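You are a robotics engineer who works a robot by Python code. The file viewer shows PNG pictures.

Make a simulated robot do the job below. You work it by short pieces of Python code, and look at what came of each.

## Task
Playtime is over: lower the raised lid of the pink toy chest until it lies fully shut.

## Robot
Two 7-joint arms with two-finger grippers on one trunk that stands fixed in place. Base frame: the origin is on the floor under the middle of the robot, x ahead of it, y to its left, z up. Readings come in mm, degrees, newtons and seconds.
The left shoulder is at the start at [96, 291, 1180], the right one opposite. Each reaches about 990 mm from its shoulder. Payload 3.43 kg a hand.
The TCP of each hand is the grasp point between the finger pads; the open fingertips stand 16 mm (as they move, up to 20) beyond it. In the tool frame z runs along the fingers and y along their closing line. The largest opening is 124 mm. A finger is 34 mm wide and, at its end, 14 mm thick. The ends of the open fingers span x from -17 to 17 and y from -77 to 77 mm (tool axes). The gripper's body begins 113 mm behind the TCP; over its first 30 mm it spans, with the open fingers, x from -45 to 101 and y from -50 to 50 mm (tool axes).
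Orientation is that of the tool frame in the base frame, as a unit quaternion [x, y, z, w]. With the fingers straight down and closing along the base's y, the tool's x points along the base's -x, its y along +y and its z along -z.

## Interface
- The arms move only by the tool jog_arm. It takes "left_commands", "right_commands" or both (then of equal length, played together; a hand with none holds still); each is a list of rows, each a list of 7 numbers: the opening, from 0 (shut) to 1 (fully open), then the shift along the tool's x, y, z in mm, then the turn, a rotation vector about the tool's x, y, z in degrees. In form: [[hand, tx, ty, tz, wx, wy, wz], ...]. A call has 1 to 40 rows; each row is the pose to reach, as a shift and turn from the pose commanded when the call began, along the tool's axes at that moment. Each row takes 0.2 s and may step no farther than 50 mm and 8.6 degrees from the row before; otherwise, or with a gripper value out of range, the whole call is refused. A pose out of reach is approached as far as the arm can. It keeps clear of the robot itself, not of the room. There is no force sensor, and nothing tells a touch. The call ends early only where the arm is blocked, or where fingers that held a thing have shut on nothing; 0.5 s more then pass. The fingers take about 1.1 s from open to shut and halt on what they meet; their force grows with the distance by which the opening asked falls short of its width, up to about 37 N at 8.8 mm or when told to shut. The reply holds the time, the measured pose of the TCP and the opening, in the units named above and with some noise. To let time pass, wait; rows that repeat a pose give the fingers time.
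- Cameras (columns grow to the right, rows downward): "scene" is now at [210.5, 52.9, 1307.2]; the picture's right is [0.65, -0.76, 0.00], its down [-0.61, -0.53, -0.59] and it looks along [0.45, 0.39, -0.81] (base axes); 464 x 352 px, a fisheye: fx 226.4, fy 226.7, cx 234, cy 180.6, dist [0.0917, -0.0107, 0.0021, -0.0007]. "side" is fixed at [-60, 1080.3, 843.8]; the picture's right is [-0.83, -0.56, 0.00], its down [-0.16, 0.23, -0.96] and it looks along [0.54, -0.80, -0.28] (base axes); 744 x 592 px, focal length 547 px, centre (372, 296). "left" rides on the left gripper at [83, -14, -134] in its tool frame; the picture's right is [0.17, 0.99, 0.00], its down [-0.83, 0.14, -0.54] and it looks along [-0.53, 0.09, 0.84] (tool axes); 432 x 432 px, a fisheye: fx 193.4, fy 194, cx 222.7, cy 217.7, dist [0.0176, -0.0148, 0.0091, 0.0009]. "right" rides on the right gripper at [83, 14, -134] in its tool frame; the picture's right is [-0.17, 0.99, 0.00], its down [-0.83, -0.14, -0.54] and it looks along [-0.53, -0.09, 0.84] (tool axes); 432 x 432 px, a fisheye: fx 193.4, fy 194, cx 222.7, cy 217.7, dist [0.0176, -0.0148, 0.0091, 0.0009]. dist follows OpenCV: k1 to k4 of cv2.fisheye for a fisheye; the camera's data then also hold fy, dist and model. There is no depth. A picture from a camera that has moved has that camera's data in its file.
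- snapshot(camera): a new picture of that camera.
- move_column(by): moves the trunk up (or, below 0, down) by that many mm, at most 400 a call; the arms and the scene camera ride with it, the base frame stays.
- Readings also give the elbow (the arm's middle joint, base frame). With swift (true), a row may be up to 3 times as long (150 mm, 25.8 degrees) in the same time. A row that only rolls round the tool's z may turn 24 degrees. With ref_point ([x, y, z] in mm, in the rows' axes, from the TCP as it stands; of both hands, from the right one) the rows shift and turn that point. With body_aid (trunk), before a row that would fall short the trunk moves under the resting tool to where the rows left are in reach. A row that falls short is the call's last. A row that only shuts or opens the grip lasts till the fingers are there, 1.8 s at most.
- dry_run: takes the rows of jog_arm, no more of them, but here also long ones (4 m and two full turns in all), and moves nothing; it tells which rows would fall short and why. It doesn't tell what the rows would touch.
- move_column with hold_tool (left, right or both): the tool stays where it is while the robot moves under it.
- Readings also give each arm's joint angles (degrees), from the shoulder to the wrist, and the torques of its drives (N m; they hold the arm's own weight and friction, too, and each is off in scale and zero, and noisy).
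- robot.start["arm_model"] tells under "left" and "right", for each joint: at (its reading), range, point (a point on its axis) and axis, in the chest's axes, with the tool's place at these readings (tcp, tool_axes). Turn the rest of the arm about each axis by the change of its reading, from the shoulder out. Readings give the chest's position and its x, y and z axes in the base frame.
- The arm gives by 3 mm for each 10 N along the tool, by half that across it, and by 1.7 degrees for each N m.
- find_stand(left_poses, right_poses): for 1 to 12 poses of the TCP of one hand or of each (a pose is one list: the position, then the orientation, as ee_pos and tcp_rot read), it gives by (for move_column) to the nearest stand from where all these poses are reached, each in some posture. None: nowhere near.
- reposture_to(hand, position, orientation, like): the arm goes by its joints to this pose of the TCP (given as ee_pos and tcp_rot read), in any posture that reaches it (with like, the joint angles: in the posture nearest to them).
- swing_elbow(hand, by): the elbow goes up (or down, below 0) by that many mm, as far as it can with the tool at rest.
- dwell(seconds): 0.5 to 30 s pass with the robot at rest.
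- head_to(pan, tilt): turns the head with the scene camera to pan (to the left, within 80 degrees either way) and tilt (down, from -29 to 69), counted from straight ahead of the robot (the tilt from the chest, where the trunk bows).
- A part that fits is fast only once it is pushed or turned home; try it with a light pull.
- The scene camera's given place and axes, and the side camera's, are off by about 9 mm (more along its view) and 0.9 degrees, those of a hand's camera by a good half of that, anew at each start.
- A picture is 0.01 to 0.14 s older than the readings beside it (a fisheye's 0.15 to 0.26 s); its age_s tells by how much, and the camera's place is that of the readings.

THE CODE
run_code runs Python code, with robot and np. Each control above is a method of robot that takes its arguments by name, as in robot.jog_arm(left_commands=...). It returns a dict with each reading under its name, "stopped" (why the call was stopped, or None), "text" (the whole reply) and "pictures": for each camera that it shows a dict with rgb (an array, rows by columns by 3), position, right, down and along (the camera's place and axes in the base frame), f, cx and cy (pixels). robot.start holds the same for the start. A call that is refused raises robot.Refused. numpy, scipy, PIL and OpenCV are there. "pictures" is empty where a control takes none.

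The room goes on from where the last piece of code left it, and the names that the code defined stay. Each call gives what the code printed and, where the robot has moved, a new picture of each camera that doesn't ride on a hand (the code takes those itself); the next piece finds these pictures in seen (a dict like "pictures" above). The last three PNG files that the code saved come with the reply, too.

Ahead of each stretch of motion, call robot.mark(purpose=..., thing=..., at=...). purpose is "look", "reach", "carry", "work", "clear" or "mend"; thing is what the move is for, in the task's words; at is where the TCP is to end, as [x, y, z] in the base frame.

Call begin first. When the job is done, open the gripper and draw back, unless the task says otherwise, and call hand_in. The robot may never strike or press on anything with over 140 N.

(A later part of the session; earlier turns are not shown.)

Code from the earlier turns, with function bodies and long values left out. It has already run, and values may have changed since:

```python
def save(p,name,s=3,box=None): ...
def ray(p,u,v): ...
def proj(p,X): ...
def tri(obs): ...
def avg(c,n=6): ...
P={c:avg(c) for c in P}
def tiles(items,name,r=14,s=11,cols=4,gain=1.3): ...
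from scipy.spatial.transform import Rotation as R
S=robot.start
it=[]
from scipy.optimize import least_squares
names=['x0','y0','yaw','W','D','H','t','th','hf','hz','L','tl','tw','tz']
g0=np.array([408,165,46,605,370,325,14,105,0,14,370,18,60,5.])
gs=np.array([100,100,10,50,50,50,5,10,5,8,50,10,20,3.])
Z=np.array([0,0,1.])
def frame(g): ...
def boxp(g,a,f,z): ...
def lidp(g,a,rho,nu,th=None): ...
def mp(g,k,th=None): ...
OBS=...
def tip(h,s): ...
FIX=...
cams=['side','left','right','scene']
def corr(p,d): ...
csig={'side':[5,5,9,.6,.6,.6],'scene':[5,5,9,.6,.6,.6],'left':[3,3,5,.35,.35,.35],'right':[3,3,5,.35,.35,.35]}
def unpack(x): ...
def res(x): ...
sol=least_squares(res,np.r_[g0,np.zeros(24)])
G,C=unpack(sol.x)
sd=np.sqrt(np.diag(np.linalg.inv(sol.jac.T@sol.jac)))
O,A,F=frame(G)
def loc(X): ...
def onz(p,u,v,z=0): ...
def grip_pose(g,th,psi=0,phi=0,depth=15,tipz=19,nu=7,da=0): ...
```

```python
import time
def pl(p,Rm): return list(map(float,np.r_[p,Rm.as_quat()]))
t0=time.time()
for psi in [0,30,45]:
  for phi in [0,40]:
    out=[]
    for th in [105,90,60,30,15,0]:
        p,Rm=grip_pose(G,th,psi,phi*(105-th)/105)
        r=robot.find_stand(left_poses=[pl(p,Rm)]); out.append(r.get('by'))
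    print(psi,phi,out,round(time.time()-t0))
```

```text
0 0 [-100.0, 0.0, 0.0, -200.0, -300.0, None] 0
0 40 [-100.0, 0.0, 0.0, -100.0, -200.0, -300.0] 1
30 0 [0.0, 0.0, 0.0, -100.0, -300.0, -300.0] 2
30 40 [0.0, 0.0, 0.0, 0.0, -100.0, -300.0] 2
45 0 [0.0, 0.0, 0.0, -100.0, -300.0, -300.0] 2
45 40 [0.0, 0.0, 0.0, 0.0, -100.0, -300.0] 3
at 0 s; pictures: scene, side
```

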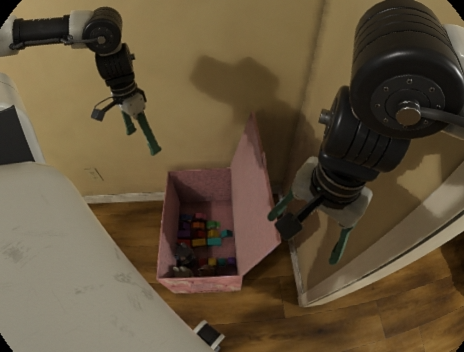

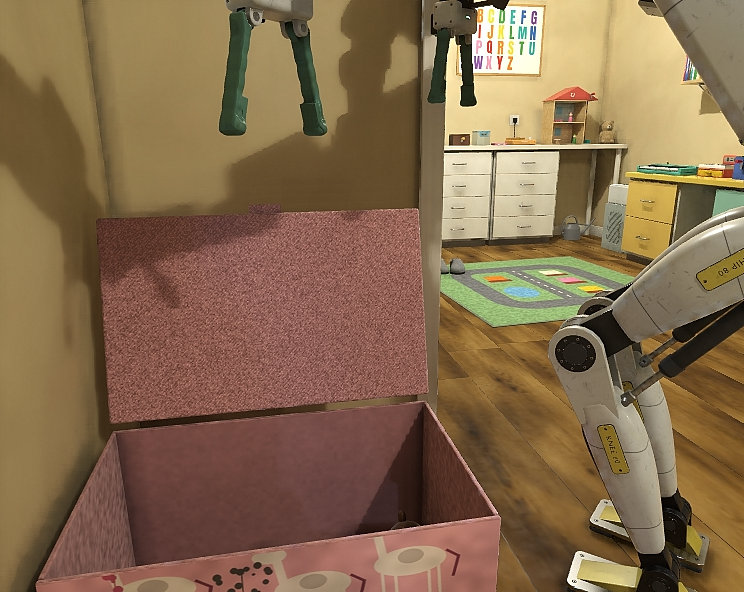

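```python
for flip in [0,1]:
  for psi in [15,25,35,45,60]:
    def gp(th):
        p,Rm=grip_pose(G,th,psi,0)
        return pl(p,Rm*R.from_rotvec([0,0,np.pi*flip]))
    out=[]
    for th in [105,98,90,75,60,45,30,15,0]:
        r=robot.find_stand(left_poses=[gp(th),gp(0)]); out.append(r.get('by'))
    print(flip,psi,out)
def fk(h,q,cp=None,ca=None,full=False):
    m=S['arm_model'][h]
    cp=np.array(S['chest position'] if cp is None else cp); ca=np.array(S['chest axes'] if ca is None else ca).T
    Rr=np.eye(3); t=np.zeros(3); pts_=[]
    for i in range(7):
        pt=np.array(m['point'][i]); ax=np.array(m['axis'][i])
        pts_.append(cp+ca@(Rr@pt+t))
        Ri=R.from_rotvec(ax*np.radians(q[i]-m['at'][i])).as_matrix()
        t=t+Rr@(pt-Ri@pt); Rr=Rr@Ri
    p=cp+ca@(Rr@np.array(m['tcp'])+t); M=ca@Rr@np.array(m['tool_axes']).T
    return (p,M,np.array(pts_)) if full else (p,M)
print(fk('left',S['left_joint angles'],full=True))
print([loc(x).round() for x in fk('right',S['right_joint angles'],full=True)[2]])
```

```text
0 15 [None, None, None, None, None, None, None, None, None]
0 25 [None, None, -300.0, -300.0, None, -300.0, -300.0, -300.0, -300.0]
0 35 [None, None, -300.0, None, None, -300.0, -300.0, -300.0, -300.0]
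0 45 [None, None, None, None, None, None, -300.0, -300.0, -300.0]
0 60 [None, None, None, None, None, -200.0, -300.0, -300.0, -300.0]
1 15 [None, None, None, None, None, None, None, None, None]
1 25 [None, None, -300.0, -300.0, None, -300.0, -300.0, -300.0, -300.0]
1 35 [None, None, -300.0, None, None, -300.0, -300.0, -300.0, -300.0]
1 45 [None, None, None, None, None, None, -300.0, -300.0, -300.0]
1 60 [None, None, None, None, None, -200.0, -300.0, -300.0, -300.0]
(array([407.53866813, 575.85642473, 867.63115237]), array([[-9.99993411e-01,  1.37387321e-03,  7.08507960e-04],
       [ 1.42984048e-03,  9.99998975e-01, -4.27021134e-04],
       [-7.09046794e-04, -4.08737445e-04, -9.99994289e-01]]), array([[  96.28522   ,  216.196     , 1179.56      ],
       [  96.3002    ,  291.096     , 1179.56      ],
       [ 104.65125118,  401.76664924, 1211.11930513],
       [ 155.3419625 ,  659.89035053, 1277.31530697],
       [ 401.52956551,  566.30689128, 1192.0349328 ],
       [ 407.35487647,  575.93655364, 1112.58893449],
       [ 407.3756886 ,  575.91858058, 1057.59008917]]))
[array([-499.,  -45., 1180.]), array([-552.,  -98., 1180.]), array([-464., -168., 1209.]), array([-240., -305., 1275.]), array([ -84.,  -78., 1248.]), array([ -68.,  -86., 1170.]), array([ -68.,  -87., 1115.])]
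at 0 s; pictures: scene, side
```

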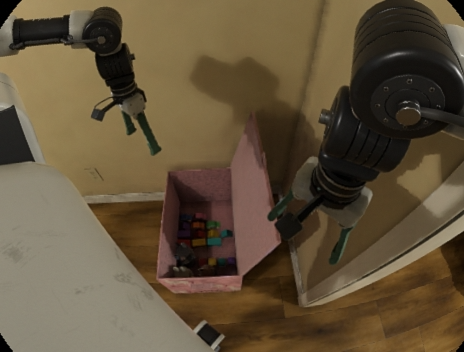

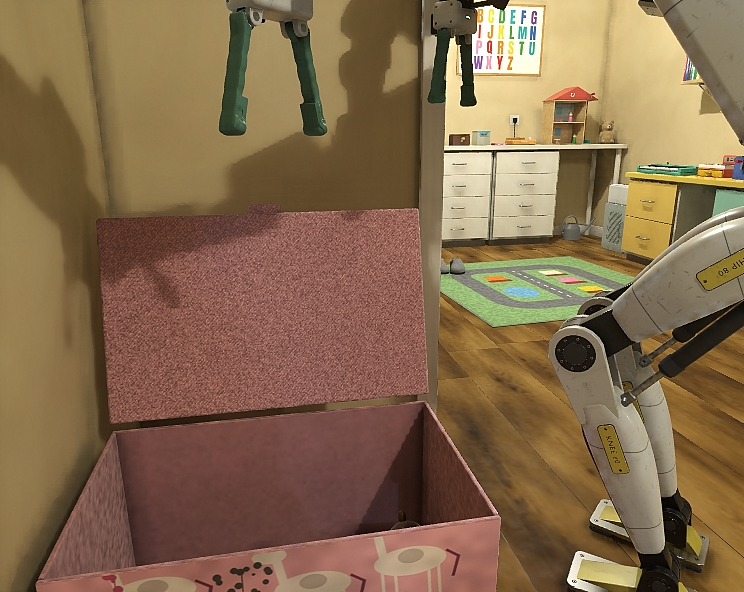

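```python
endp=pl(*grip_pose(G,0,25,0))
def okat(pose,low=True):
    r=robot.find_stand(left_poses=[pose]+([endp] if low else [])).get('by')
    return (r==-300) if low else (r==0)
def bound(c,d,low):
    d=np.array(d,float); d/=np.linalg.norm(d); y=np.cross(d,[0.3,0.1,1]); y/=np.linalg.norm(y); Rm=R.from_matrix(np.array([np.cross(y,d),y,d]).T)
    lo,hi=800,1200
    if not okat(pl(c+lo*d,Rm),low): return None
    for i in range(7):
        m=(lo+hi)/2
        if okat(pl(c+m*d,Rm),low): lo=m
        else: hi=m
    return c+lo*d
for low,c in [(False,np.array([96,291,1180.])),(True,np.array([96,291,880.]))]:
    B=[bound(c,d,low) for d in [(1,0.2,0),(1,0.3,0.6),(1,0.4,-0.6),(0.3,1,-0.6),(-0.3,1,-0.3),(0,1,0.2),(0.1,0.7,-1)]]
    B=np.array([b for b in B if b is not None]); print(np.linalg.norm(B-c,axis=1).round())
    s=least_squares(lambda x:np.linalg.norm(B-[x[0],291,x[1]],axis=1)-x[2],[c[0],c[2],990]); print(s.x.round(),s.fun.round())
```

```text
[844. 844. 844. 844. 844. 844. 844.]
[  96. 1180.  844.] [ 0.  0.  0. -0.  0. -0. -0.]
[1028. 1009. 1016.  969.  925.  944.  956.]
[176. 873. 948.] [ 1. -1. -0.  0.  0.  0. -1.]
at 0 s; pictures: scene, side
```

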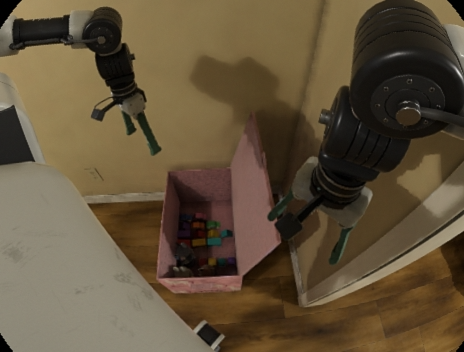

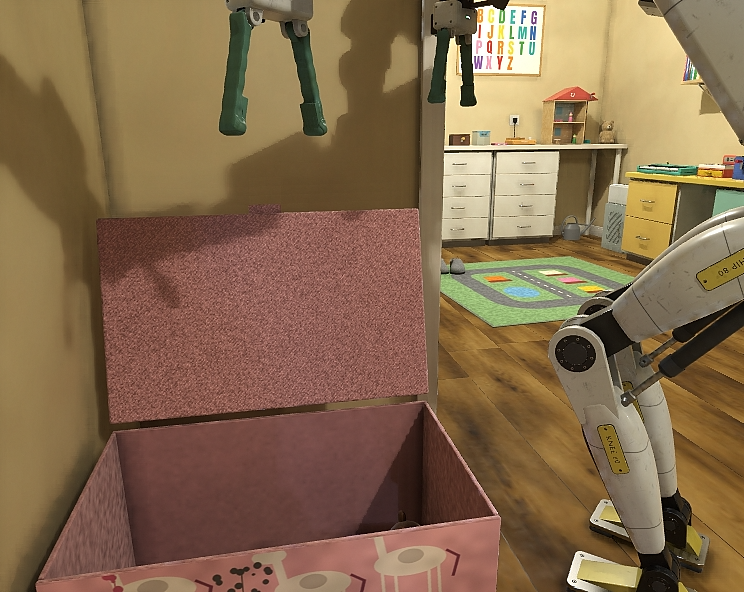

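```python
def chest(by,p300=62):
    s=-by/300; pit=np.radians(34.2+(p300-34.2)*s)
    ca=np.array([[np.cos(pit),0,-np.sin(pit)],[0,1,0],[np.sin(pit),0,np.cos(pit)]])
    return np.array([96.3+80*s-20*np.cos(pit),0,1190.8+by]),ca
def ik(h,p,Rm,q0,cp,ca,w=0.01,marg=1):
    rg=np.array(S['arm_model'][h]['range']); M0=Rm.as_matrix()
    def f(q):
        pp,M=fk(h,q,cp,ca)
        lim=np.maximum(0,20-np.minimum(q-rg[:,0],rg[:,1]-q))
        return np.r_[pp-p,np.degrees(R.from_matrix(M@M0.T).as_rotvec())*3,w*(q-q0),0.001*lim**2]
    s=least_squares(f,np.clip(q0,rg[:,0]+marg+.1,rg[:,1]-marg-.1),bounds=(rg[:,0]+marg,rg[:,1]-marg),max_nfev=40)
    return s.x,np.linalg.norm(s.fun[:6])
from scipy.spatial.transform import Slerp
def sim(by,psi,phis=(0,0)):
    q=np.array(S['left_joint angles']); p0=np.array(S['left_ee_pos']); R0=R.from_quat(S['left_tcp_rot'])
    for b in np.linspace(0,by,4): q,e=ik('left',p0,R0,q,*chest(b))
    print('down',q.round(),round(e,1))
    p1,R1=grip_pose(G,105,psi,phis[0]); sl=Slerp([0,1],R.concatenate([R0,R1]))
    for s in np.linspace(0,1,5): q,e=ik('left',p0+(p1-p0)*s,sl(s),q,*chest(by))
    for th in [105,90,75,60,45,30,15,0]:
        q,e=ik('left',*grip_pose(G,th,psi,np.interp(th,[0,105],phis[::-1])),q,*chest(by))
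        print(th,q.round(),round(e,1),fk('left',q,*chest(by),full=True)[2][3].round())
for by,psi in [(-300,15),(-300,25),(-250,30)]:
    print(by,psi); sim(by,psi)
q=np.array(S['right_joint angles'])
for b in np.linspace(0,-300,4):
    q,e=ik('right',np.array(S['right_ee_pos'])+[0,0,b],R.from_quat(S['right_tcp_rot']),q,*chest(b)); print(q.round(),loc(fk('right',q,*chest(b),full=True)[2][3]).round())
```

```text
-300 15
down [ 79. 144. -11. 113. -78.  51. 105.] 0.0
105 [ 10. 146.  60.  93. -83.  25. 171.] 71.7 [ 450.  483. 1066.]
90 [ 21. 136.  51. 103. -83.  29. 171.] 59.3 [ 385.  538. 1084.]
75 [ 53. 100.  34. 127. -83.  16. 171.] 43.1 [215. 667. 951.]
60 [106. 127. -51. 138. -37.  10. 170.] 0.0 [  42.  613. 1039.]
45 [120. 132. -91. 128. -14.  22. 146.] 0.0 [-25. 596. 997.]
30 [ 138.  128. -123.  108.   -0.   41.  136.] 0.0 [-39. 610. 907.]
15 [ 169.  130. -146.   85.  -10.   59.  124.] 12.8 [-39. 597. 779.]
0 [ 169.  133. -146.   87.  -17.   48.  122.] 106.7 [-54. 585. 775.]
-300 25
down [ 79. 144. -11. 113. -78.  51. 105.] 0.0
105 [ 11. 146.  61.  98. -83.  18. 171.] 82.5 [ 447.  483. 1071.]
90 [ 22. 133.  55. 110. -83.  21. 171.] 77.5 [ 370.  555. 1077.]
75 [ 92.  95.  -1. 135. -83.   7. 171.] 57.0 [189. 674. 916.]
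60 [ 81. 143. -55. 143.  -2.  -0. 170.] 9.9 [  99.  542. 1156.]
45 [ 95. 134. -95. 135.  20.   9. 146.] 0.0 [  42.  590. 1076.]
30 [ 114.  120. -129.  113.   40.   28.  145.] 0.0 [ 30. 637. 961.]
15 [  99.   91. -146.   88.   83.   18.  167.] 36.9 [162. 676. 848.]
0 [ 32.  38.  -1.  37.  42.  87. 164.] 0.0 [ 52. 527. 594.]
-250 30
down [ 74. 138. -11. 118. -74.  45. 112.] 0.0
105 [ -2. 146.  65.  98. -83.   9. 171.] 87.3 [ 459.  482. 1083.]
90 [  3. 123.  68. 117. -83.   5. 171.] 86.5 [ 359.  598. 1052.]
75 [-65.  81. 134. 143. -65. -14. 171.] 56.1 [141. 674. 964.]
60 [-65.  60. 110. 143. -35. -13. 164.] 16.9 [  28.  639. 1023.]
45 [-48.  47.  67. 134.  -7.  -1. 135.] 0.0 [-71. 594. 974.]
30 [-29.  44.  42. 112.   1.  25. 127.] 0.0 [-95. 575. 882.]
15 [ -3.  41.  24.  82.  -0.  52. 123.] 0.0 [-69. 552. 759.]
0 [ 33.  37.   2.  31.  -1.  88. 123.] 0.0 [ 66. 524. 632.]
[ 145.   -7.  -99.  103.  -74.   18. -159.] [-247. -295. 1311.]
[ 156.   -7.  -98.  108.  -73.   18. -154.] [-228. -308. 1217.]
[ 163.   -8.  -94.  111.  -76.   16. -149.] [-204. -326. 1104.]
[ 169.   -9.  -89.  114.  -81.   14. -145.] [-176. -342.  983.]
at 0 s; pictures: none, as the robot has not moved
```

```python
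FL=R.from_rotvec([0,0,np.pi])
def gpose(th,psi=20,phi=0,g=None,**k):
    p,Rm=grip_pose(G if g is None else g,th,psi,phi,**k); return p,Rm*FL
def sim(by,psi,phis=(0,0)):
    q=np.array(S['left_joint angles']); p0=np.array(S['left_ee_pos']); R0=R.from_quat(S['left_tcp_rot'])
    for b in np.linspace(0,by,4): q,e=ik('left',p0+[0,0,b],R0,q,*chest(b))
    p0=p0+[0,0,by]
    print('down',q.round(),round(e,1))
    p1,R1=gpose(105,psi,phis[0]); sl=Slerp([0,1],R.concatenate([R0,R1]))
    for s in np.linspace(0,1,5): q,e=ik('left',p0+(p1-p0)*s,sl(s),q,*chest(by))
    for th in [105,90,75,60,45,30,15,0]:
        q,e=ik('left',*gpose(th,psi,np.interp(th,[0,105],phis[::-1])),q,*chest(by))
        print(th,q.round(),round(e,1),fk('left',q,*chest(by),full=True)[2][[3,4]].round().tolist())
for by,psi in [(-300,10),(-300,20),(-250,30),(0,20),(-100,20)]:
    print(by,psi); sim(by,psi)
```

```text
-300 10
down [ 68. 120. -32. 129. -53.   9. 122.] 0.0
105 [ 10. 146.  62. 100. -83.  21.  12.] 45.9 [[449.0, 483.0, 1068.0], [628.0, 273.0, 1041.0]]
90 [ 26. 138.  48. 114. -77.  23.  16.] 0.0 [[371.0, 533.0, 1102.0], [555.0, 331.0, 1055.0]]
75 [ 52. 110.  31. 131. -77.  16.   9.] 0.0 [[229.0, 648.0, 1010.0], [434.0, 463.0, 1032.0]]
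60 [101. 127. -49. 134. -34.  17. -11.] 0.0 [[58.0, 611.0, 1054.0], [317.0, 578.0, 961.0]]
45 [113. 130. -88. 124. -12.  28. -32.] 0.0 [[2.0, 605.0, 1014.0], [219.0, 665.0, 853.0]]
30 [ 132.  124. -121.  105.    4.   45.  -41.] 0.0 [[-8.0, 627.0, 923.0], [148.0, 723.0, 716.0]]
15 [ 169.  126. -146.   82.  -15.   62.  -58.] 15.2 [[-21.0, 611.0, 785.0], [120.0, 755.0, 596.0]]
0 [ 169.  130. -146.   85.  -20.   51.  -61.] 109.3 [[-41.0, 596.0, 779.0], [101.0, 736.0, 587.0]]
-300 20
down [ 68. 120. -32. 129. -53.   9. 122.] 0.0
105 [ 11. 146.  62. 107. -83.  14.  16.] 49.8 [[445.0, 483.0, 1074.0], [599.0, 255.0, 1036.0]]
90 [ 27. 140.  49. 122. -78.  15.  25.] 0.0 [[372.0, 520.0, 1115.0], [523.0, 299.0, 1045.0]]
75 [ 53. 112.  30. 139. -77.   6.  19.] 0.0 [[227.0, 642.0, 1025.0], [405.0, 430.0, 1024.0]]
60 [122. 123. -56. 142. -48.   3.  -8.] 0.0 [[25.0, 629.0, 982.0], [289.0, 549.0, 953.0]]
45 [137. 135. -96. 131. -25.  15. -36.] 0.0 [[-68.0, 583.0, 935.0], [188.0, 635.0, 843.0]]
30 [ 150.  136. -123.  111.  -13.   35.  -50.] 0.0 [[-81.0, 578.0, 864.0], [121.0, 690.0, 711.0]]
15 [ 169.  133. -146.   88.   -7.   55.  -55.] 11.4 [[-56.0, 583.0, 774.0], [88.0, 719.0, 581.0]]
0 [ 169.  135. -146.   89.  -14.   46.  -56.] 104.6 [[-65.0, 574.0, 771.0], [78.0, 711.0, 578.0]]
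-250 30
down [ 63. 117. -28. 127. -57.   9. 122.] 0.0
105 [ -0. 146.  64. 111. -83.  -0.  20.] 55.0 [[454.0, 482.0, 1091.0], [582.0, 244.0, 1032.0]]
90 [ 13. 144.  50. 128. -80.  -1.  37.] 0.0 [[403.0, 498.0, 1144.0], [504.0, 266.0, 1032.0]]
75 [ 46. 146.  -4. 143. -33. -13.  26.] 10.7 [[257.0, 508.0, 1229.0], [410.0, 406.0, 1022.0]]
60 [ 73. 133. -58. 143.   0. -14. -17.] 16.4 [[114.0, 592.0, 1160.0], [279.0, 556.0, 941.0]]
45 [  82.  123. -100.  134.   35.   -2.  -41.] 0.0 [[81.0, 631.0, 1088.0], [161.0, 608.0, 824.0]]
30 [  88.  102. -129.  108.   68.   14.  -32.] 0.0 [[118.0, 673.0, 959.0], [86.0, 662.0, 685.0]]
15 [ 18.  68. -54.  68.  83.  27.  -8.] 0.0 [[72.0, 639.0, 783.0], [38.0, 691.0, 513.0]]
0 [ 38.  34.  -1.  22.  27.  92. -31.] 0.0 [[88.0, 507.0, 613.0], [86.0, 655.0, 379.0]]
0 20
down [ 20. 109.  -1. 117. -68.   9. 121.] 0.0
105 [-65. 146.  83.  84. -75. -24.  -1.] 57.7 [[428.0, 480.0, 1122.0], [621.0, 292.0, 1056.0]]
90 [-58. 139.  70.  98. -73. -24.  12.] 0.0 [[405.0, 522.0, 1159.0], [568.0, 322.0, 1058.0]]
75 [-56. 112.  59. 116. -45. -32.  -4.] 0.0 [[267.0, 637.0, 1163.0], [440.0, 468.0, 1029.0]]
60 [-56.  93.  39. 114.  -4. -21. -34.] 0.0 [[136.0, 674.0, 1154.0], [297.0, 581.0, 949.0]]
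45 [-65. 112.   0.  93.  55.  -7. -21.] 6.5 [[236.0, 647.0, 1125.0], [199.0, 663.0, 851.0]]
30 [-65. 110.   1.  88.  45.  -1. -13.] 92.9 [[224.0, 651.0, 1126.0], [197.0, 689.0, 853.0]]
15 [-65. 113.   0.  87.  37.  -3.  -5.] 190.3 [[238.0, 646.0, 1124.0], [214.0, 689.0, 852.0]]
0 [-65. 117.  -0.  87.  30.  -6.   5.] 293.4 [[266.0, 633.0, 1120.0], [243.0, 674.0, 847.0]]
-100 20
down [ 41. 109. -13. 121. -67.   9. 121.] 0.0
105 [-41. 146.  76.  93. -83. -13.   9.] 48.2 [[459.0, 480.0, 1100.0], [630.0, 269.0, 1050.0]]
90 [-30. 137.  62. 111. -77. -13.  22.] 0.0 [[416.0, 532.0, 1148.0], [558.0, 312.0, 1058.0]]
75 [-30. 106.  61. 128. -64. -27.   7.] 0.0 [[255.0, 653.0, 1099.0], [439.0, 457.0, 1033.0]]
60 [-33.  74.  52. 128. -35. -21. -32.] 0.0 [[51.0, 668.0, 1040.0], [298.0, 581.0, 950.0]]
45 [-28.  59.  36. 112. -16.   5. -54.] 0.0 [[-41.0, 631.0, 995.0], [189.0, 649.0, 843.0]]
30 [ -9.  51.  17.  83. -13.  36. -65.] 0.0 [[-45.0, 596.0, 911.0], [128.0, 696.0, 719.0]]
15 [ 30.  44. -18.  25.  -5.  80. -64.] 0.0 [[87.0, 549.0, 792.0], [118.0, 712.0, 570.0]]
0 [ 37.  34. -18.  10.  -0.  77. -60.] 77.9 [[119.0, 500.0, 752.0], [109.0, 651.0, 521.0]]
at 0 s; pictures: none, as the robot has not moved
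```

```python
def rod(a,t):
    K=np.array([[0,-a[2],a[1]],[a[2],0,-a[0]],[-a[1],a[0],0]]); return np.eye(3)+np.sin(t)*K+(1-np.cos(t))*K@K
AM={h:{k:np.array(v,float) for k,v in S['arm_model'][h].items()} for h in ['left','right']}
for h in AM: AM[h]['axis']/=np.linalg.norm(AM[h]['axis'],axis=1)[:,None]
def bfk(h,Q,cp,ca):
    m=AM[h]; n=len(Q); Rr=np.tile(np.array(ca).T,(n,1,1)); t=np.tile(cp,(n,1)).astype(float); PT=[];AX=[]
    for i in range(7):
        a=m['axis'][i]; pt=m['point'][i]; PT.append(Rr@pt+t); AX.append(Rr@a)
        K=np.array([[0,-a[2],a[1]],[a[2],0,-a[0]],[-a[1],a[0],0]]); d=np.radians(Q[:,i]-m['at'][i])[:,None,None]
        Ri=np.eye(3)+np.sin(d)*K+(1-np.cos(d))*(K@K)
        t=t+np.einsum('nij,nj->ni',Rr,pt-Ri@pt); Rr=Rr@Ri
    return Rr@m['tcp']+t,Rr@m['tool_axes'].T,np.stack(PT,1),np.stack(AX,1)
rng=np.random.default_rng(0)
def allik(h,p,Rm,cp,ca,n=200):
    rg=AM[h]['range']; Q=rng.uniform(rg[:,0],rg[:,1],(n,7)); M0=Rm.as_matrix()
    for it in range(50):
        pp,M,PT,AX=bfk(h,Q,cp,ca)
        e=np.c_[(p-pp)/300,R.from_matrix(M0@M.transpose(0,2,1)).as_rotvec()]
        J=np.concatenate([np.cross(AX,pp[:,None]-PT)/300,AX],2).transpose(0,2,1)
        dq=np.degrees((J.transpose(0,2,1)@np.linalg.solve(J@J.transpose(0,2,1)+1e-3*np.eye(6),e[...,None]))[...,0])
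        dq*=np.minimum(1,25/np.abs(dq).max(1))[:,None]; Q=np.clip(Q+dq,rg[:,0]+1,rg[:,1]-1)
    ok=np.linalg.norm(e,axis=1)<0.005
    return Q[ok],PT[ok]
def best(h,p,Rm,by):
    Q,PT=allik(h,p,Rm,*chest(by)); rg=AM[h]['range']
    if not len(Q): return 'none'
    m=np.minimum(Q-rg[:,0],rg[:,1]-Q).min(1); i=m.argmax()
    return f"m{m[i]:.0f} {Q[i].round().astype(int).tolist()} el{PT[i,3].round().astype(int).tolist()} elz {PT[:,3,2].min():.0f}..{PT[:,3,2].max():.0f}"
for by,psi in [(-300,20),(-150,20),(0,20)]:
    print(by,psi)
    for th in [105,90,75,60,45,30,15,0]: print(' ',th,best('left',*gpose(th,psi),by))
for psi,ph in [(0,(-25,35)),(20,(-25,30))]:
    print(-280,psi,ph)
    for th in [105,90,75,60,45,30,15,0]: print(' ',th,best('left',*gpose(th,psi,np.interp(th,[0,105],ph[::-1])),-280))
```

```text
-300 20
  105 none
  90 m7 [27, 140, 49, 122, -77, 15, 25] el[371, 520, 1115] elz 1095..1153
  75 m5 [51, 110, 34, 139, -79, 6, 19] el[231, 645, 1016] elz 998..1190
  60 m2 [79, 144, -54, 142, -1, 3, -10] el[108, 537, 1163] elz 824..1173
  45 m14 [-1, 41, 83, 130, -67, 12, -41] el[-61, 568, 748] elz 685..1114
  30 m34 [-9, 36, 64, 110, -44, 32, -61] el[-98, 540, 766] elz 632..971
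  15 m57 [-3, 43, 37, 83, -22, 58, -65] el[-55, 569, 738] elz 631..789
  0 m25 [30, 44, 2, 40, -1, 90, -54] el[55, 558, 622] elz 563..626
-150 20
  105 m2 [167, 7, -145, 88, -65, 20, 22] el[485, 321, 1188] elz 1137..1192
  90 m9 [-13, 138, 54, 116, -75, -6, 25] el[413, 527, 1156] elz 1121..1213
  75 m11 [-17, 104, 63, 133, -73, -21, 12] el[253, 657, 1063] elz 1017..1281
  60 m11 [5, 60, 49, 133, -69, -20, -28] el[36, 637, 888] elz 827..1232
  45 m28 [-3, 39, 53, 116, -56, 0, -61] el[-69, 554, 832] elz 735..1117
  30 m53 [-9, 44, 35, 91, -31, 32, -71] el[-71, 571, 859] elz 724..972
  15 m46 [16, 49, -13, 49, 20, 69, -42] el[26, 575, 789] elz 707..791
  0 none
0 20
  105 m13 [128, 7, -134, 63, -70, 6, 10] el[482, 315, 1180] elz 893..1202
  90 m18 [134, 36, -129, 100, -62, -17, 18] el[421, 497, 1212] elz 826..1259
  75 m29 [97, 71, -86, 115, -55, -35, -9] el[238, 643, 1109] elz 799..1301
  60 m31 [4, 56, 15, 113, -43, -27, -53] el[18, 614, 983] elz 805..1230
  45 m50 [-6, 45, 22, 94, -33, 3, -74] el[-49, 572, 959] elz 820..1116
  30 m57 [7, 52, -14, 59, 0, 44, -62] el[11, 588, 948] elz 847..959
  15 none
  0 none
-280 0 (-25, 35)
  105 m10 [7, 137, 61, 100, -72, 24, 12] el[423, 530, 1062] elz 1021..1132
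  90 m23 [30, 124, 37, 116, -60, 25, 11] el[308, 600, 1080] elz 992..1189
  75 m20 [64, 108, 6, 124, -63, 23, -1] el[195, 655, 1020] elz 939..1201
  60 m20 [125, 109, -57, 124, -64, 23, -19] el[88, 663, 953] elz 871..1195
  45 m26 [141, 119, -86, 118, -57, 26, -39] el[17, 644, 920] elz 811..1140
  30 m33 [-33, 59, 72, 105, -48, 33, -56] el[-1, 637, 893] elz 763..1046
  15 m45 [-20, 63, 47, 88, -39, 43, -68] el[20, 643, 844] elz 723..928
  0 m58 [14, 75, -24, 66, 24, 57, -37] el[108, 659, 794] elz 695..794
-280 20 (-25, 30)
  105 m6 [9, 141, 63, 114, -77, 4, 29] el[430, 509, 1080] elz 1055..1124
  90 m12 [26, 123, 50, 132, -71, 1, 27] el[319, 599, 1073] elz 1023..1197
  75 m3 [64, 144, -21, 141, -17, -1, 13] el[183, 527, 1199] elz 950..1207
  60 m2 [77, 140, -56, 142, -1, 0, -12] el[110, 560, 1164] elz 816..1198
  45 m12 [-5, 45, 81, 132, -67, 5, -39] el[-53, 585, 783] elz 718..1139
  30 m28 [54, 116, -93, 116, 56, 14, -32] el[183, 652, 1031] elz 663..1034
  15 m46 [-8, 40, 49, 98, -38, 29, -73] el[-79, 559, 771] elz 632..911
  0 m68 [2, 49, 20, 75, -15, 47, -70] el[-20, 588, 738] elz 619..772
at 0 s; pictures: none, as the robot has not moved
```

```python
CMD={h:(np.array(S[h+'_ee_pos'],float),R.from_quat(S[h+'_tcp_rot'])) for h in ['left','right']}
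def rows(h,poses,ops):
    p0,R0=CMD[h]; ops=np.broadcast_to(ops,len(poses))
    return [[float(o)]+list(map(float,R0.inv().apply(p-p0)))+list(map(float,np.degrees((R0.inv()*Rm).as_rotvec()))) for (p,Rm),o in zip(poses,ops)]
def ease(n,a=0.22):
    t=(np.arange(n)+.5)/n; v=np.minimum(1,np.minimum(t,1-t)/a); s=np.cumsum(v); return s/s[-1]
def path(a,b,n,ctrl=None):
    sl=Slerp([0,1],R.concatenate([a[1],b[1]])); c=(a[0]+b[0])/2 if ctrl is None else ctrl
    return [((1-s)**2*a[0]+2*s*(1-s)*c+s*s*b[0],sl(min(s,1))) for s in ease(n)]
for PSI in [15,20]:
    pg,Rg=gpose(G['th'],PSI,tipz=17); pre=(pg-Rg.apply([0,0,45]),Rg)
    reach=path(CMD['left'],pre,22,ctrl=np.array([640,365,850.]))
    full=reach+[(pg,Rg)]+[gpose(t,PSI,tipz=17) for t in np.arange(100,34,-5)]
    r=robot.dry_run(left_commands=rows('left',full,0.4)); print(PSI,r['text'])
```

```text
15 left hand would fall short: row 12, 13, 14, 15, 16, 17, 18, 19, 20, 21, 22, 23, 24, 36, 37 (row 12: joint 2, 5 at its end (1 is at the shoulder); short by 6.0 mm and 2.0 degrees; another posture of the arm reaches the last pose; with body_aid the robot looks for a place from which the rows are in reach)
20 left hand would fall short: row 12, 13, 14, 15, 16, 17, 18, 19, 20, 21, 22, 23, 24, 35, 36, 37 (row 12: joint 2, 5 at its end (1 is at the shoulder); short by 15.0 mm and 5.0 degrees; another posture of the arm reaches the last pose; with body_aid the robot looks for a place from which the rows are in reach)
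at 0 s; pictures: scene, side
```

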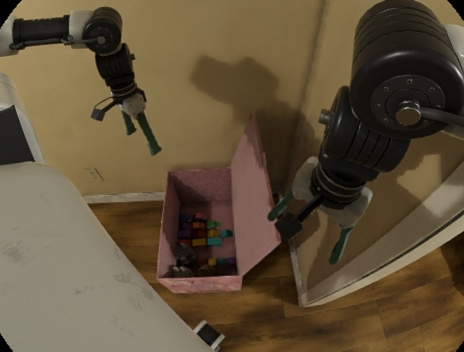

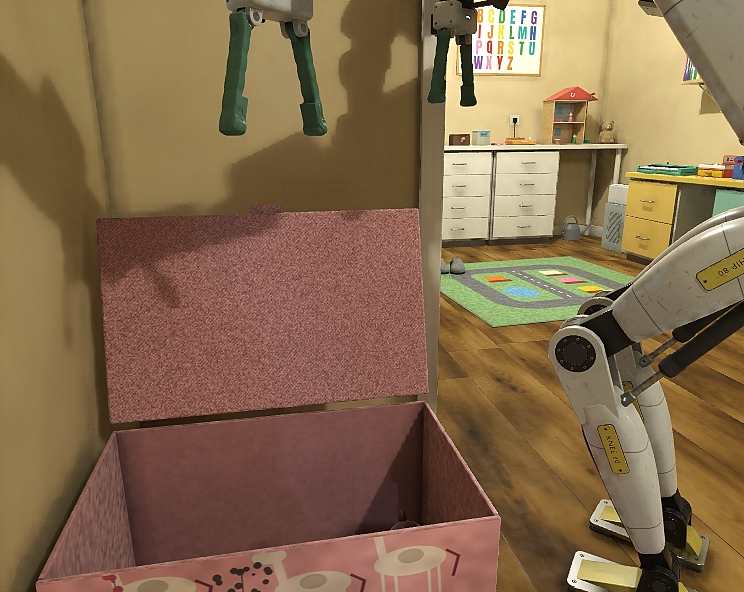

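```python
PSI=17
for th in [105,90,75,60,45,35]:
    Q,PT=allik('left',*gpose(th,PSI,tipz=17),*chest(0),n=600); k=Q[:,1]<90; Q=Q[k];PT=PT[k]; o=np.argsort(PT[:,3,2]); print(th)
    for i in o[np.linspace(0,len(o)-1,7).astype(int)]: print('   ',Q[i].round().astype(int).tolist(),PT[i,3].round().astype(int).tolist())
pg,Rg=gpose(G['th'],PSI,tipz=17); pre=(pg-Rg.apply([0,0,70]),Rg)
q1,e=ik('left',*pre,np.array([128,7,-134,63,-70,6,10.]),*chest(0)); print(q1.round(),e,pre[0])
q0=np.array(S['left_joint angles'])
for s in np.linspace(0,1,11):
    p,M=fk('left',q0+(q1-q0)*s); print(p.round(),loc(p).round(),M[:,2].round(2))
```

```text
105
    [72, 7, -19, 72, -15, -111, -112] [355, 328, 896]
    [73, 10, -28, 73, 6, -110, -126] [357, 340, 899]
    [74, 11, -33, 72, 18, -111, -135] [361, 345, 904]
    [79, 12, -48, 66, 51, -114, -158] [382, 349, 926]
    [119, 12, -111, 53, -83, -9, -3] [476, 341, 1131]
    [127, 7, -135, 60, -69, 10, 8] [482, 316, 1177]
    [131, 4, -146, 63, -61, 17, 14] [482, 298, 1198]
90
    [53, 6, 4, 102, -19, -109, -123] [251, 337, 829]
    [54, 17, -13, 102, 19, -109, -144] [251, 394, 841]
    [110, 44, -89, 94, -83, -28, 5] [388, 533, 1105]
    [110, 44, -89, 94, -83, -28, 5] [388, 533, 1105]
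    [127, 40, -118, 97, -67, -17, 12] [409, 517, 1182]
    [142, -22, 146, 101, 25, -1, 60] [451, 164, 1263]
    [142, -22, 146, 101, 24, -1, 60] [451, 165, 1264]
75
    [42, -2, 24, 115, 15, -100, -171] [176, 292, 802]
    [40, 11, 7, 113, 53, -103, 171] [169, 367, 808]
    [43, 24, -9, 110, 83, -109, 159] [182, 444, 836]
    [54, 57, -23, 111, -80, -41, -20] [199, 608, 985]
    [88, 70, -73, 113, -59, -32, -12] [231, 642, 1093]
    [131, -12, 130, 113, 53, -30, 41] [477, 235, 1208]
    [142, 0, 146, 114, 36, -25, 33] [471, 307, 1270]
60
    [44, 2, 38, 107, 83, -112, 113] [183, 323, 805]
    [24, 27, 38, 107, -83, -39, -67] [62, 482, 846]
    [10, 49, 19, 110, -56, -27, -56] [24, 589, 945]
    [118, 14, 129, 107, 83, -40, 9] [460, 406, 1120]
    [70, 88, -83, 112, -10, -17, -34] [127, 674, 1145]
    [124, 19, 136, 108, 74, -35, 6] [452, 438, 1155]
    [132, 29, 146, 109, 61, -29, 0] [425, 493, 1198]
45
    [23, 19, 58, 83, -83, -24, -99] [43, 443, 829]
    [9, 30, 39, 88, -63, -7, -88] [-19, 504, 878]
    [-7, 53, 14, 93, -26, 8, -67] [-28, 605, 992]
    [-2, 78, -25, 94, 13, 10, -44] [67, 665, 1089]
    [41, 84, -79, 93, 26, 8, -36] [111, 670, 1107]
    [78, 83, -121, 92, 32, 7, -33] [136, 669, 1114]
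    [98, 80, -146, 92, 38, 5, -29] [161, 667, 1118]
35
    [25, 26, 61, 52, -83, -11, -120] [57, 483, 847]
    [71, 21, 146, 61, -65, -114, 169] [285, 444, 880]
    [1, 49, 6, 71, -25, 31, -76] [-12, 586, 955]
    [68, 62, -146, 57, 74, 3, -3] [184, 622, 1001]
    [66, 63, -140, 58, 72, 6, -5] [175, 626, 1004]
    [13, 67, -44, 70, 27, 31, -39] [57, 637, 1014]
    [33, 70, -78, 67, 45, 25, -26] [98, 642, 1019]
[ 134.    6. -134.   65.  -73.   14.   10.] 0.000785798796242632 [692.0752279  284.13158713 798.96062229]
[408. 576. 868.] [282. 293. 868.] [ 0. -0. -1.]
[389. 571. 814.] [266. 303. 814.] [-0.01 -0.15 -0.99]
[384. 532. 755.] [235. 279. 755.] [-0.03 -0.31 -0.95]
[393. 467. 705.] [195. 227. 705.] [-0.08 -0.44 -0.9 ]
[409. 391. 670.] [152. 161. 670.] [-0.15 -0.51 -0.84]
[428. 317. 650.] [113.  96. 650.] [-0.25 -0.52 -0.82]
[450. 261. 643.] [ 89.  40. 643.] [-0.33 -0.45 -0.83]
[481. 231. 646.] [ 90.  -3. 646.] [-0.36 -0.31 -0.88]
[531. 230. 664.] [124. -39. 664.] [-0.32 -0.1  -0.94]
[603. 251. 709.] [190. -75. 709.] [-0.18  0.14 -0.97]
[692. 284. 799.] [ 276. -115.  799.] [ 0.03  0.38 -0.92]
at 0 s; pictures: none, as the robot has not moved
```

```python
pg,Rg=gpose(G['th'],PSI,tipz=17); pre=(pg-Rg.apply([0,0,45]),Rg)
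def reach_path(beta,sag,pk,n=26,lag=0.0):
    a=CMD['left']; sl=Slerp([0,1],R.concatenate([a[1],pre[1]])); out=[]
    for s in ease(n,0.15):
        s=min(s,1); w=np.sin(np.pi*np.interp(s,[0,pk,1],[0,.5,1]))
        u=s-lag*w
        p=a[0]+(pre[0]-a[0])*u; p[2]=a[0][2]+(pre[0][2]-a[0][2])*s-sag*w*(1-s)/(1-pk)
        out.append((p,R.from_rotvec(-A*np.radians(beta*w))*sl(s)))
    return out
arc=[gpose(t,PSI,tipz=17) for t in np.arange(100,34,-5)][:13]
for beta in [0,15,25,35,45]:
  for sag in [40,80,130]:
    for lag in [0,0.12]:
      full=reach_path(beta,sag,0.35,lag=lag)+[(pg,Rg)]+arc
      r=robot.dry_run(left_commands=rows('left',full,0.4)); print(beta,sag,lag,r['text'][:150])
```

```text
0 40 0 left hand would fall short: row 17, 18, 19, 20, 21, 22, 23, 24, 25, 26, 27, 28, 39, 40 (row 17: joint 2, 5 at its end (1 is at the shoulder); short by
0 40 0.12 left hand would fall short: row 19, 20, 21, 22, 23, 24, 25, 26, 27, 28, 39, 40 (row 19: joint 2, 5 at its end (1 is at the shoulder); short by 25.0 mm
0 80 0 left hand would fall short: row 17, 18, 19, 20, 21, 22, 23, 24, 25, 26, 27, 28, 39, 40 (row 17: joint 2, 5 at its end (1 is at the shoulder); short by
0 80 0.12 left hand would fall short: row 19, 20, 21, 22, 23, 24, 25, 26, 27, 28, 39, 40 (row 19: joint 2, 5 at its end (1 is at the shoulder); short by 25.0 mm
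0 130 0 left hand would fall short: row 17, 18, 19, 20, 21, 22, 23, 24, 25, 26, 27, 28, 39, 40 (row 17: joint 2, 5 at its end (1 is at the shoulder); short by
0 130 0.12 left hand would fall short: row 19, 20, 21, 22, 23, 24, 25, 26, 27, 28, 39, 40 (row 19: joint 2, 5 at its end (1 is at the shoulder); short by 25.0 mm
15 40 0 left hand would fall short: row 20, 21, 22, 23, 24, 25, 26, 27, 28, 39, 40 (row 20: joint 2, 5 at its end (1 is at the shoulder); short by 19.0 mm and
15 40 0.12 left hand would fall short: row 20, 21, 22, 23, 24, 25, 26, 27, 28, 39, 40 (row 20: joint 2, 5 at its end (1 is at the shoulder); short by 6.0 mm and 
15 80 0 left hand would fall short: row 20, 21, 22, 23, 24, 25, 26, 27, 28, 39, 40 (row 20: joint 2, 5 at its end (1 is at the shoulder); short by 19.0 mm and
15 80 0.12 left hand would fall short: row 20, 21, 22, 23, 24, 25, 26, 27, 28, 39, 40 (row 20: joint 2, 5 at its end (1 is at the shoulder); short by 6.0 mm and 
15 130 0 left hand would fall short: row 20, 21, 22, 23, 24, 25, 26, 27, 28, 39, 40 (row 20: joint 2, 5 at its end (1 is at the shoulder); short by 19.0 mm and
15 130 0.12 left hand would fall short: row 20, 21, 22, 23, 24, 25, 26, 27, 28, 39, 40 (row 20: joint 2, 5 at its end (1 is at the shoulder); short by 6.0 mm and 
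25 40 0 left hand would fall short: row 21, 22, 23, 24, 25, 26, 27, 28, 39, 40 (row 21: joint 2, 5 at its end (1 is at the shoulder); short by 20.0 mm and 7.0
25 40 0.12 every row is in reach
25 80 0 left hand would fall short: row 21, 22, 23, 24, 25, 26, 27, 28, 39, 40 (row 21: joint 2, 5 at its end (1 is at the shoulder); short by 20.0 mm and 7.0
25 80 0.12 every row is in reach
25 130 0 left hand would fall short: row 21, 22, 23, 24, 25, 26, 27, 28, 39, 40 (row 21: joint 2, 5 at its end (1 is at the shoulder); short by 20.0 mm and 7.0
25 130 0.12 left hand would fall short: row 21, 22, 23, 24, 25, 26, 27, 28, 39, 40 (row 21: joint 2, 5 at its end (1 is at the shoulder); short by 13.0 mm and 4.0
35 40 0 every row is in reach
35 40 0.12 every row is in reach
35 80 0 every row is in reach
35 80 0.12 every row is in reach
35 130 0 left hand would fall short: row 21, 22, 23, 24, 25, 26, 27, 28, 39, 40 (row 21: joint 2, 5 at its end (1 is at the shoulder); short by 7.0 mm and 3.0 
35 130 0.12 every row is in reach
45 40 0 every row is in reach
45 40 0.12 every row is in reach
45 80 0 every row is in reach
45 80 0.12 every row is in reach
45 130 0 every row is in reach
45 130 0.12 every row is in reach
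at 0 s; pictures: scene, side
```

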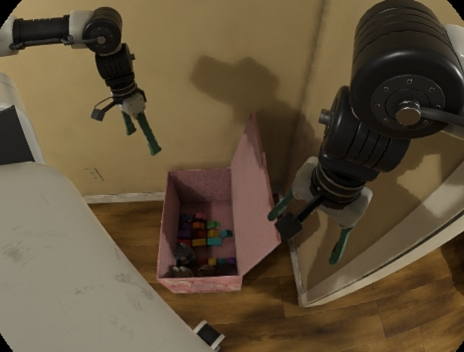

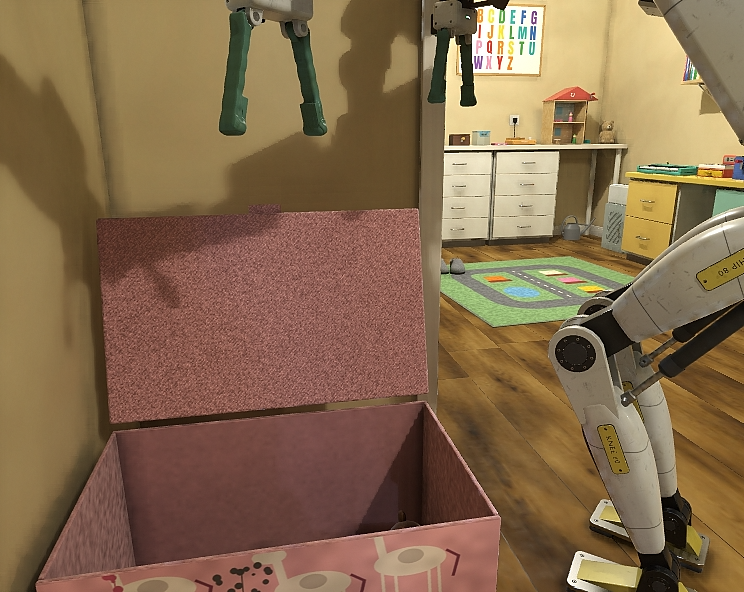

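```python
PC={c:corr(P[c],C[c]) for c in P}
for u,v in [(250,645),(295,655),(462,392),(475,378)]: print(onz(PC['right'],u/2.5,v/2.5).round())
print('knee',tri([(PC['side'],575,352),(PC['right'],578/2.5,95/2.5)]))
reach=reach_path(36,35,0.35,n=26,lag=0.11)
ops=np.interp(np.arange(26),[0,3,18],[1,1,0.36])
def lidloc(X,g=None,th=None):
    g=G if g is None else g
    o=lidp(g,0,0,0,th); return np.array([(X-o)@(lidp(g,*e,th)-o) for e in np.eye(3)])
for (p,Rm),o in list(zip(reach,ops))[12:]:
    c=[lidloc(p+Rm.apply([x,y*(62*o+15),20])) for x in (-17,17) for y in (-1,1)]
    print(p.round(),np.min(c,0).round(),np.max(c,0).round())
rend=(np.array([390,-450,900.]),CMD['right'][1])
rp=path(CMD['right'],rend,20,ctrl=np.array([370,-150,915.]))+[rend]*6
q=np.array(S['right_joint angles'])
for p,Rm in rp[:20:2]:
    q,e=ik('right',p,Rm,q,*chest(0)); print(q.round(),round(e,1),fk('right',q,full=True)[2][3].round())
for b in np.linspace(0,-300,4):
    q,e=ik('right',rend[0]+[0,0,b],rend[1],q,*chest(b)); print(q.round(),round(e,1),fk('right',q,*chest(b),full=True)[2][3].round())
Lr=rows('left',reach,ops); Rr_=rows('right',rp,1.0)
def steps(h,poses):
    ps=[CMD[h]]+poses
    return max(np.linalg.norm(b[0]-a[0]) for a,b in zip(ps,ps[1:])),max(np.degrees((a[1].inv()*b[1]).magnitude()) for a,b in zip(ps,ps[1:]))
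print(steps('left',reach),steps('right',rp))
print(robot.dry_run(left_commands=Lr,right_commands=Rr_)['text'])
```

```text
[ 1243. -1194.     0.]
[ 1305. -1014.     0.]
[ 577. -172.    0.]
[ 551. -135.    0.]
knee (array([140.21039171, 141.05350065, 486.39173986]), [array([-0.4,  0.1]), array([-0.1, -0.2])])
[521. 464. 797.] [ 229.  359. -249.] [ 340.  405. -193.]
[535. 450. 797.] [ 232.  362. -233.] [ 337.  410. -171.]
[550. 435. 796.] [ 236.  367. -217.] [ 334.  413. -149.]
[565. 421. 795.] [ 240.  372. -199.] [ 331.  416. -127.]
[580. 406. 794.] [ 245.  378. -181.] [ 327.  418. -105.]
[595. 390. 792.] [ 249.  385. -161.] [324. 419. -84.]
[611. 375. 791.] [ 254.  393. -140.] [320. 419. -63.]
[627. 359. 789.] [ 257.  397. -121.] [318. 422. -41.]
[643. 343. 786.] [ 260.  401. -100.] [315. 425. -19.]
[659. 327. 783.] [264. 406. -78.] [312. 426.   2.]
[674. 312. 780.] [268. 410. -58.] [310. 427.  21.]
[684. 302. 778.] [271. 414. -43.] [307. 427.  34.]
[691. 296. 776.] [273. 416. -33.] [306. 426.  42.]
[693. 294. 776.] [273. 416. -30.] [306. 426.  44.]
[ 145.   -6.  -99.  104.  -74.   18. -159.] 0.0 [ 451. -216. 1311.]
[ 147.   -3. -101.  110.  -71.   18. -156.] 0.0 [ 450. -238. 1324.]
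[ 148.    4. -102.  119.  -69.   16. -154.] 0.0 [ 452. -283. 1330.]
[ 149.   12. -104.  129.  -68.   14. -154.] 0.0 [ 447. -339. 1333.]
[ 150.   21. -106.  136.  -68.   12. -156.] 0.0 [ 433. -401. 1333.]
[ 152.   32. -110.  142.  -69.   11. -162.] 0.0 [ 405. -468. 1329.]
[ 154.   42. -116.  143.  -71.   11. -171.] 8.1 [ 368. -526. 1321.]
[ 149.   49. -111.  143.  -83.   10. -171.] 34.4 [ 352. -559. 1287.]
[ 156.   51. -123.  143.  -83.    5. -171.] 58.8 [ 330. -572. 1304.]
[ 159.   52. -130.  143.  -83.    1. -171.] 71.1 [ 320. -577. 1311.]
[ 159.   52. -130.  143.  -83.    1. -171.] 72.6 [ 319. -578. 1311.]
[ 169.   52. -131.  143.  -83.    5. -171.] 74.8 [ 344. -579. 1209.]
[ 169.   52. -127.  143.  -83.    3. -171.] 89.4 [ 390. -577. 1072.]
[ 169.   57. -120.  143.  -83.    2. -171.] 115.1 [ 401. -600.  925.]
(np.float64(23.001613165454387), np.float64(7.965038198194037)) (np.float64(36.73096970081303), np.float64(0.0))
right hand would fall short: row 13, 14, 15, 16, 17, 18, 19, 20, 21, 22, 23, 24, 25, 26 (row 13: joint 1, 4, 7 at its end (1 is at the shoulder); short by 7.0 mm and 0.0 degrees; another posture of the arm reaches the last pose; with body_aid the robot looks for a place from which the rows are in reach)
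at 0 s; pictures: scene, side
```

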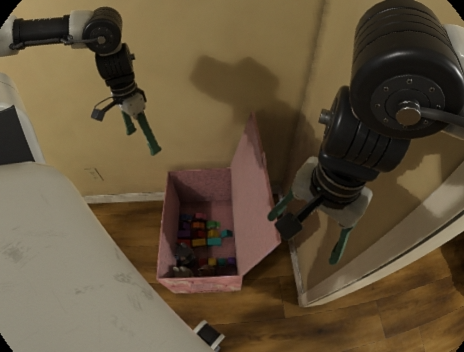

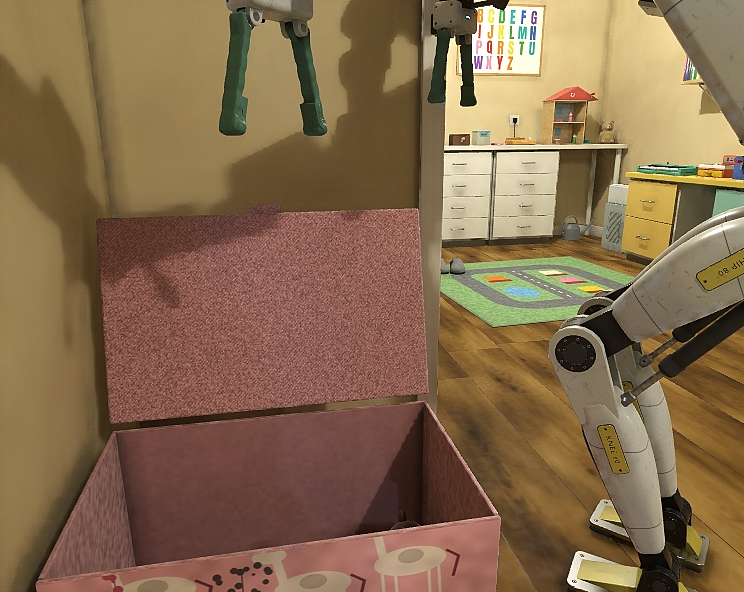

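```python
def walld(X):
    l=loc(X); return np.hypot(max(0,-122-l[0]),max(0,l[1]+310,-365-l[1]))
for pos,tilt,yaw in [((340,-400,820),25,-40),((340,-400,820),25,40),((340,-330,850),35,40),((360,-380,820),25,0),((330,-300,820),35,0),((350,-480,800),0,40)]:
    rend=(np.array(pos,float),R.from_rotvec([np.radians(tilt),0,0])*R.from_rotvec([0,0,np.radians(yaw)])*CMD['right'][1])
    rp=path(CMD['right'],rend,20)+[rend]*6
    q=np.array(S['right_joint angles']); wd=[];es=[]
    for p,Rm in rp[1:20:2]:
        q,e=ik('right',p,Rm,q,*chest(0)); es.append(e); wd.append(min(walld(x) for x in fk('right',q,full=True)[2]))
    print(pos,tilt,yaw,q.round(),round(max(es)),round(min(wd)),robot.dry_run(right_commands=rows('right',rp,1.))['text'][:110])
    for b in np.linspace(0,-310,4)[1:]:
        q,e=ik('right',rend[0]+[0,0,b],rend[1],q,*chest(b))
    pt=fk('right',q,*chest(b),full=True)[2]; print('    low',q.round(),round(e,1),pt[[3,4]].round().tolist(),round(min(walld(x) for x in pt)))
```

```text
(340, -400, 820) 25 -40 [  45.   81.  -13.  140.  -83.    2. -171.] 37 133 right hand would fall short: row 15, 16, 17, 18, 19, 20, 21, 22, 23, 24, 25, 26 (row 15: joint 4, 7 at its end
    low [  37.   82.   21.  143.  -83.    9. -171.] 47.4 [[188.0, -674.0, 814.0], [390.0, -484.0, 819.0]] 344
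(340, -400, 820) 25 40 [ 138.   23. -141.  143.  -72.  -27. -171.] 167 133 right hand would fall short: row 9, 10, 11, 12, 13, 14, 15, 16, 17, 18, 19, 20, 21, 22, 23, 24, 25, 26 (row 9:
    low [ 166.   18. -143.  143.  -66.  -14. -171.] 185.1 [[547.0, -392.0, 921.0], [430.0, -222.0, 736.0]] 147
(340, -330, 850) 35 40 [ 139.   32. -118.  143.  -76.   -6. -171.] 174 133 right hand would fall short: row 9, 10, 11, 12, 13, 14, 15, 16, 17, 18, 19, 20, 21, 22, 23, 24, 25, 26 (row 9:
    low [ 168.   28. -121.  143.  -70.    5. -171.] 193.3 [[524.0, -446.0, 939.0], [453.0, -207.0, 818.0]] 120
(360, -380, 820) 25 0 [ 125.   62. -100.  143.  -83.   -7. -171.] 98 133 right hand would fall short: row 11, 12, 13, 14, 15, 16, 17, 18, 19, 20, 21, 22, 23, 24, 25, 26 (row 11: joint
    low [ 158.   63. -109.  143.  -80.    3. -171.] 112.8 [[382.0, -619.0, 871.0], [457.0, -358.0, 817.0]] 226
(330, -300, 820) 35 0 [ 105.   60.  -77.  143.  -83.   -1. -171.] 95 132 right hand would fall short: row 12, 13, 14, 15, 16, 17, 18, 19, 20, 21, 22, 23, 24, 25, 26 (row 12: joint 4, 
    low [ 143.   61.  -93.  143.  -76.    8. -171.] 117.4 [[392.0, -611.0, 825.0], [458.0, -343.0, 804.0]] 209
(350, -480, 800) 0 40 [ 133.   27. -146.  143.  -83.  -31. -171.] 123 133 right hand would fall short: row 9, 10, 11, 12, 13, 14, 15, 16, 17, 18, 19, 20, 21, 22, 23, 24, 25, 26 (row 9:
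    low [ 156.   25. -146.  143.  -83.  -24. -171.] 133.5 [[536.0, -437.0, 858.0], [410.0, -256.0, 692.0]] 184
at 0 s; pictures: scene, side
```

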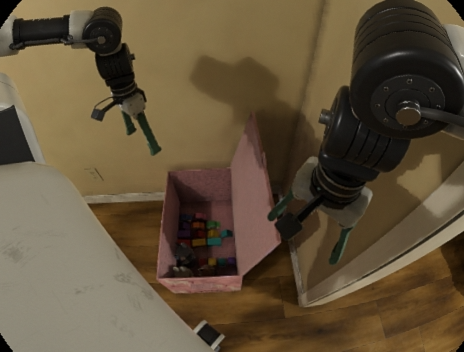

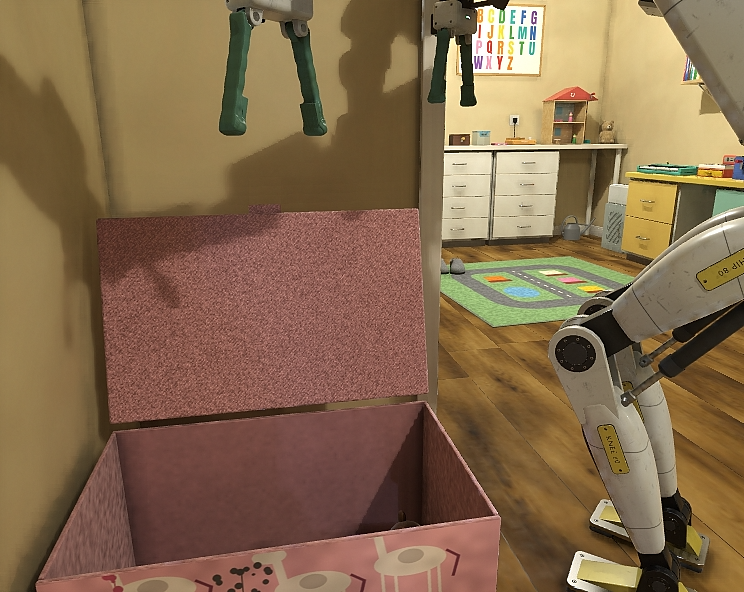

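```python
q0=np.array(S['right_joint angles'])
def hand_pts(p,M): return [p+M@np.array(v) for v in [(0,77,16),(0,-77,16),(101,0,-134),(-45,0,-134)]]
cands={}
for q1 in [(70,40,-45,120,-60,10,-150),(50,35,-30,115,-55,10,-150),(40,40,-20,110,-50,10,-145),(80,50,-55,120,-60,10,-150),(30,30,-20,100,-45,10,-145)]:
    q1=np.array(q1,float); rp=[];wd=[]
    for s in ease(22):
        q=q0+(q1-q0)*s; q[3]+=12*np.sin(np.pi*s)
        p,M,pt=fk('right',q,full=True); rp.append((p,R.from_matrix(M))); wd.append([min(walld(x) for x in pt),min(walld(x) for x in hand_pts(p,M))])
    rp+= [rp[-1]]*4; cands[tuple(q1)]=rp
    print(q1,rp[10][0].round(),p.round(),M[:,2].round(2),M[:,0].round(2),pt[[3,4]].round().tolist(),np.min(wd,0).round(),robot.dry_run(right_commands=rows('right',rp,1.))['text'][:110])
    for b in np.linspace(0,-310,4)[1:]:
        q,e=ik('right',rp[-1][0]+[0,0,b],rp[-1][1],q,*chest(b))
    pt=fk('right',q,*chest(b),full=True)[2]; print('    low',q.round(),round(e,1),pt[[3,4]].round().tolist(),round(min(walld(x) for x in pt)))
```

```text
[  70.   40.  -45.  120.  -60.   10. -150.] [306.  69. 934.] [421. -23. 882.] [-0.15  0.9  -0.41] [-0.39  0.32  0.86] [[296.0, -521.0, 942.0], [460.0, -313.0, 1021.0]] [105.  93.] every row is in reach
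    low [  87.   40.  -37.  135.  -63.    3. -145.] 0.0 [[327.0, -526.0, 594.0], [468.0, -315.0, 706.0]] 115
[  50.   35.  -30.  115.  -55.   10. -150.] [295. 111. 963.] [450. -26. 857.] [ 0.03  0.98 -0.2 ] [-0.12  0.2   0.97] [[211.0, -499.0, 875.0], [431.0, -341.0, 933.0]] [97. 98.] every row is in reach
    low [  66.   36.  -24.  128.  -56.    5. -150.] 0.0 [[224.0, -506.0, 545.0], [436.0, -343.0, 617.0]] 130
[  40.   40.  -20.  110.  -50.   10. -145.] [333. 115. 975.] [ 504. -123.  803.] [ 0.27  0.93 -0.26] [0.11 0.23 0.97] [[157.0, -530.0, 882.0], [410.0, -418.0, 898.0]] [81.  0.] every row is in reach
    low [  54.   42.  -13.  123.  -48.    7. -146.] 0.0 [[163.0, -542.0, 570.0], [411.0, -420.0, 585.0]] 184
[  80.   50.  -55.  120.  -60.   10. -150.] [341.  28. 912.] [441. -96. 849.] [-0.11  0.8  -0.59] [-0.42  0.5   0.75] [[301.0, -569.0, 1006.0], [466.0, -351.0, 1049.0]] [100.  84.] every row is in reach
    low [  96.   53.  -45.  135.  -62.    3. -145.] 0.0 [[335.0, -584.0, 665.0], [474.0, -355.0, 734.0]] 141
[  30.   30.  -20.  100.  -45.   10. -145.] [322. 155. 976.] [478. -94. 705.] [ 0.36  0.91 -0.21] [0.39 0.06 0.92] [[101.0, -474.0, 840.0], [358.0, -384.0, 787.0]] [74. 17.] every row is in reach
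    low [  45.   31.  -15.  111.  -44.    8. -148.] 0.0 [[106.0, -480.0, 535.0], [359.0, -385.0, 475.0]] 192
at 0 s; pictures: scene, side
```

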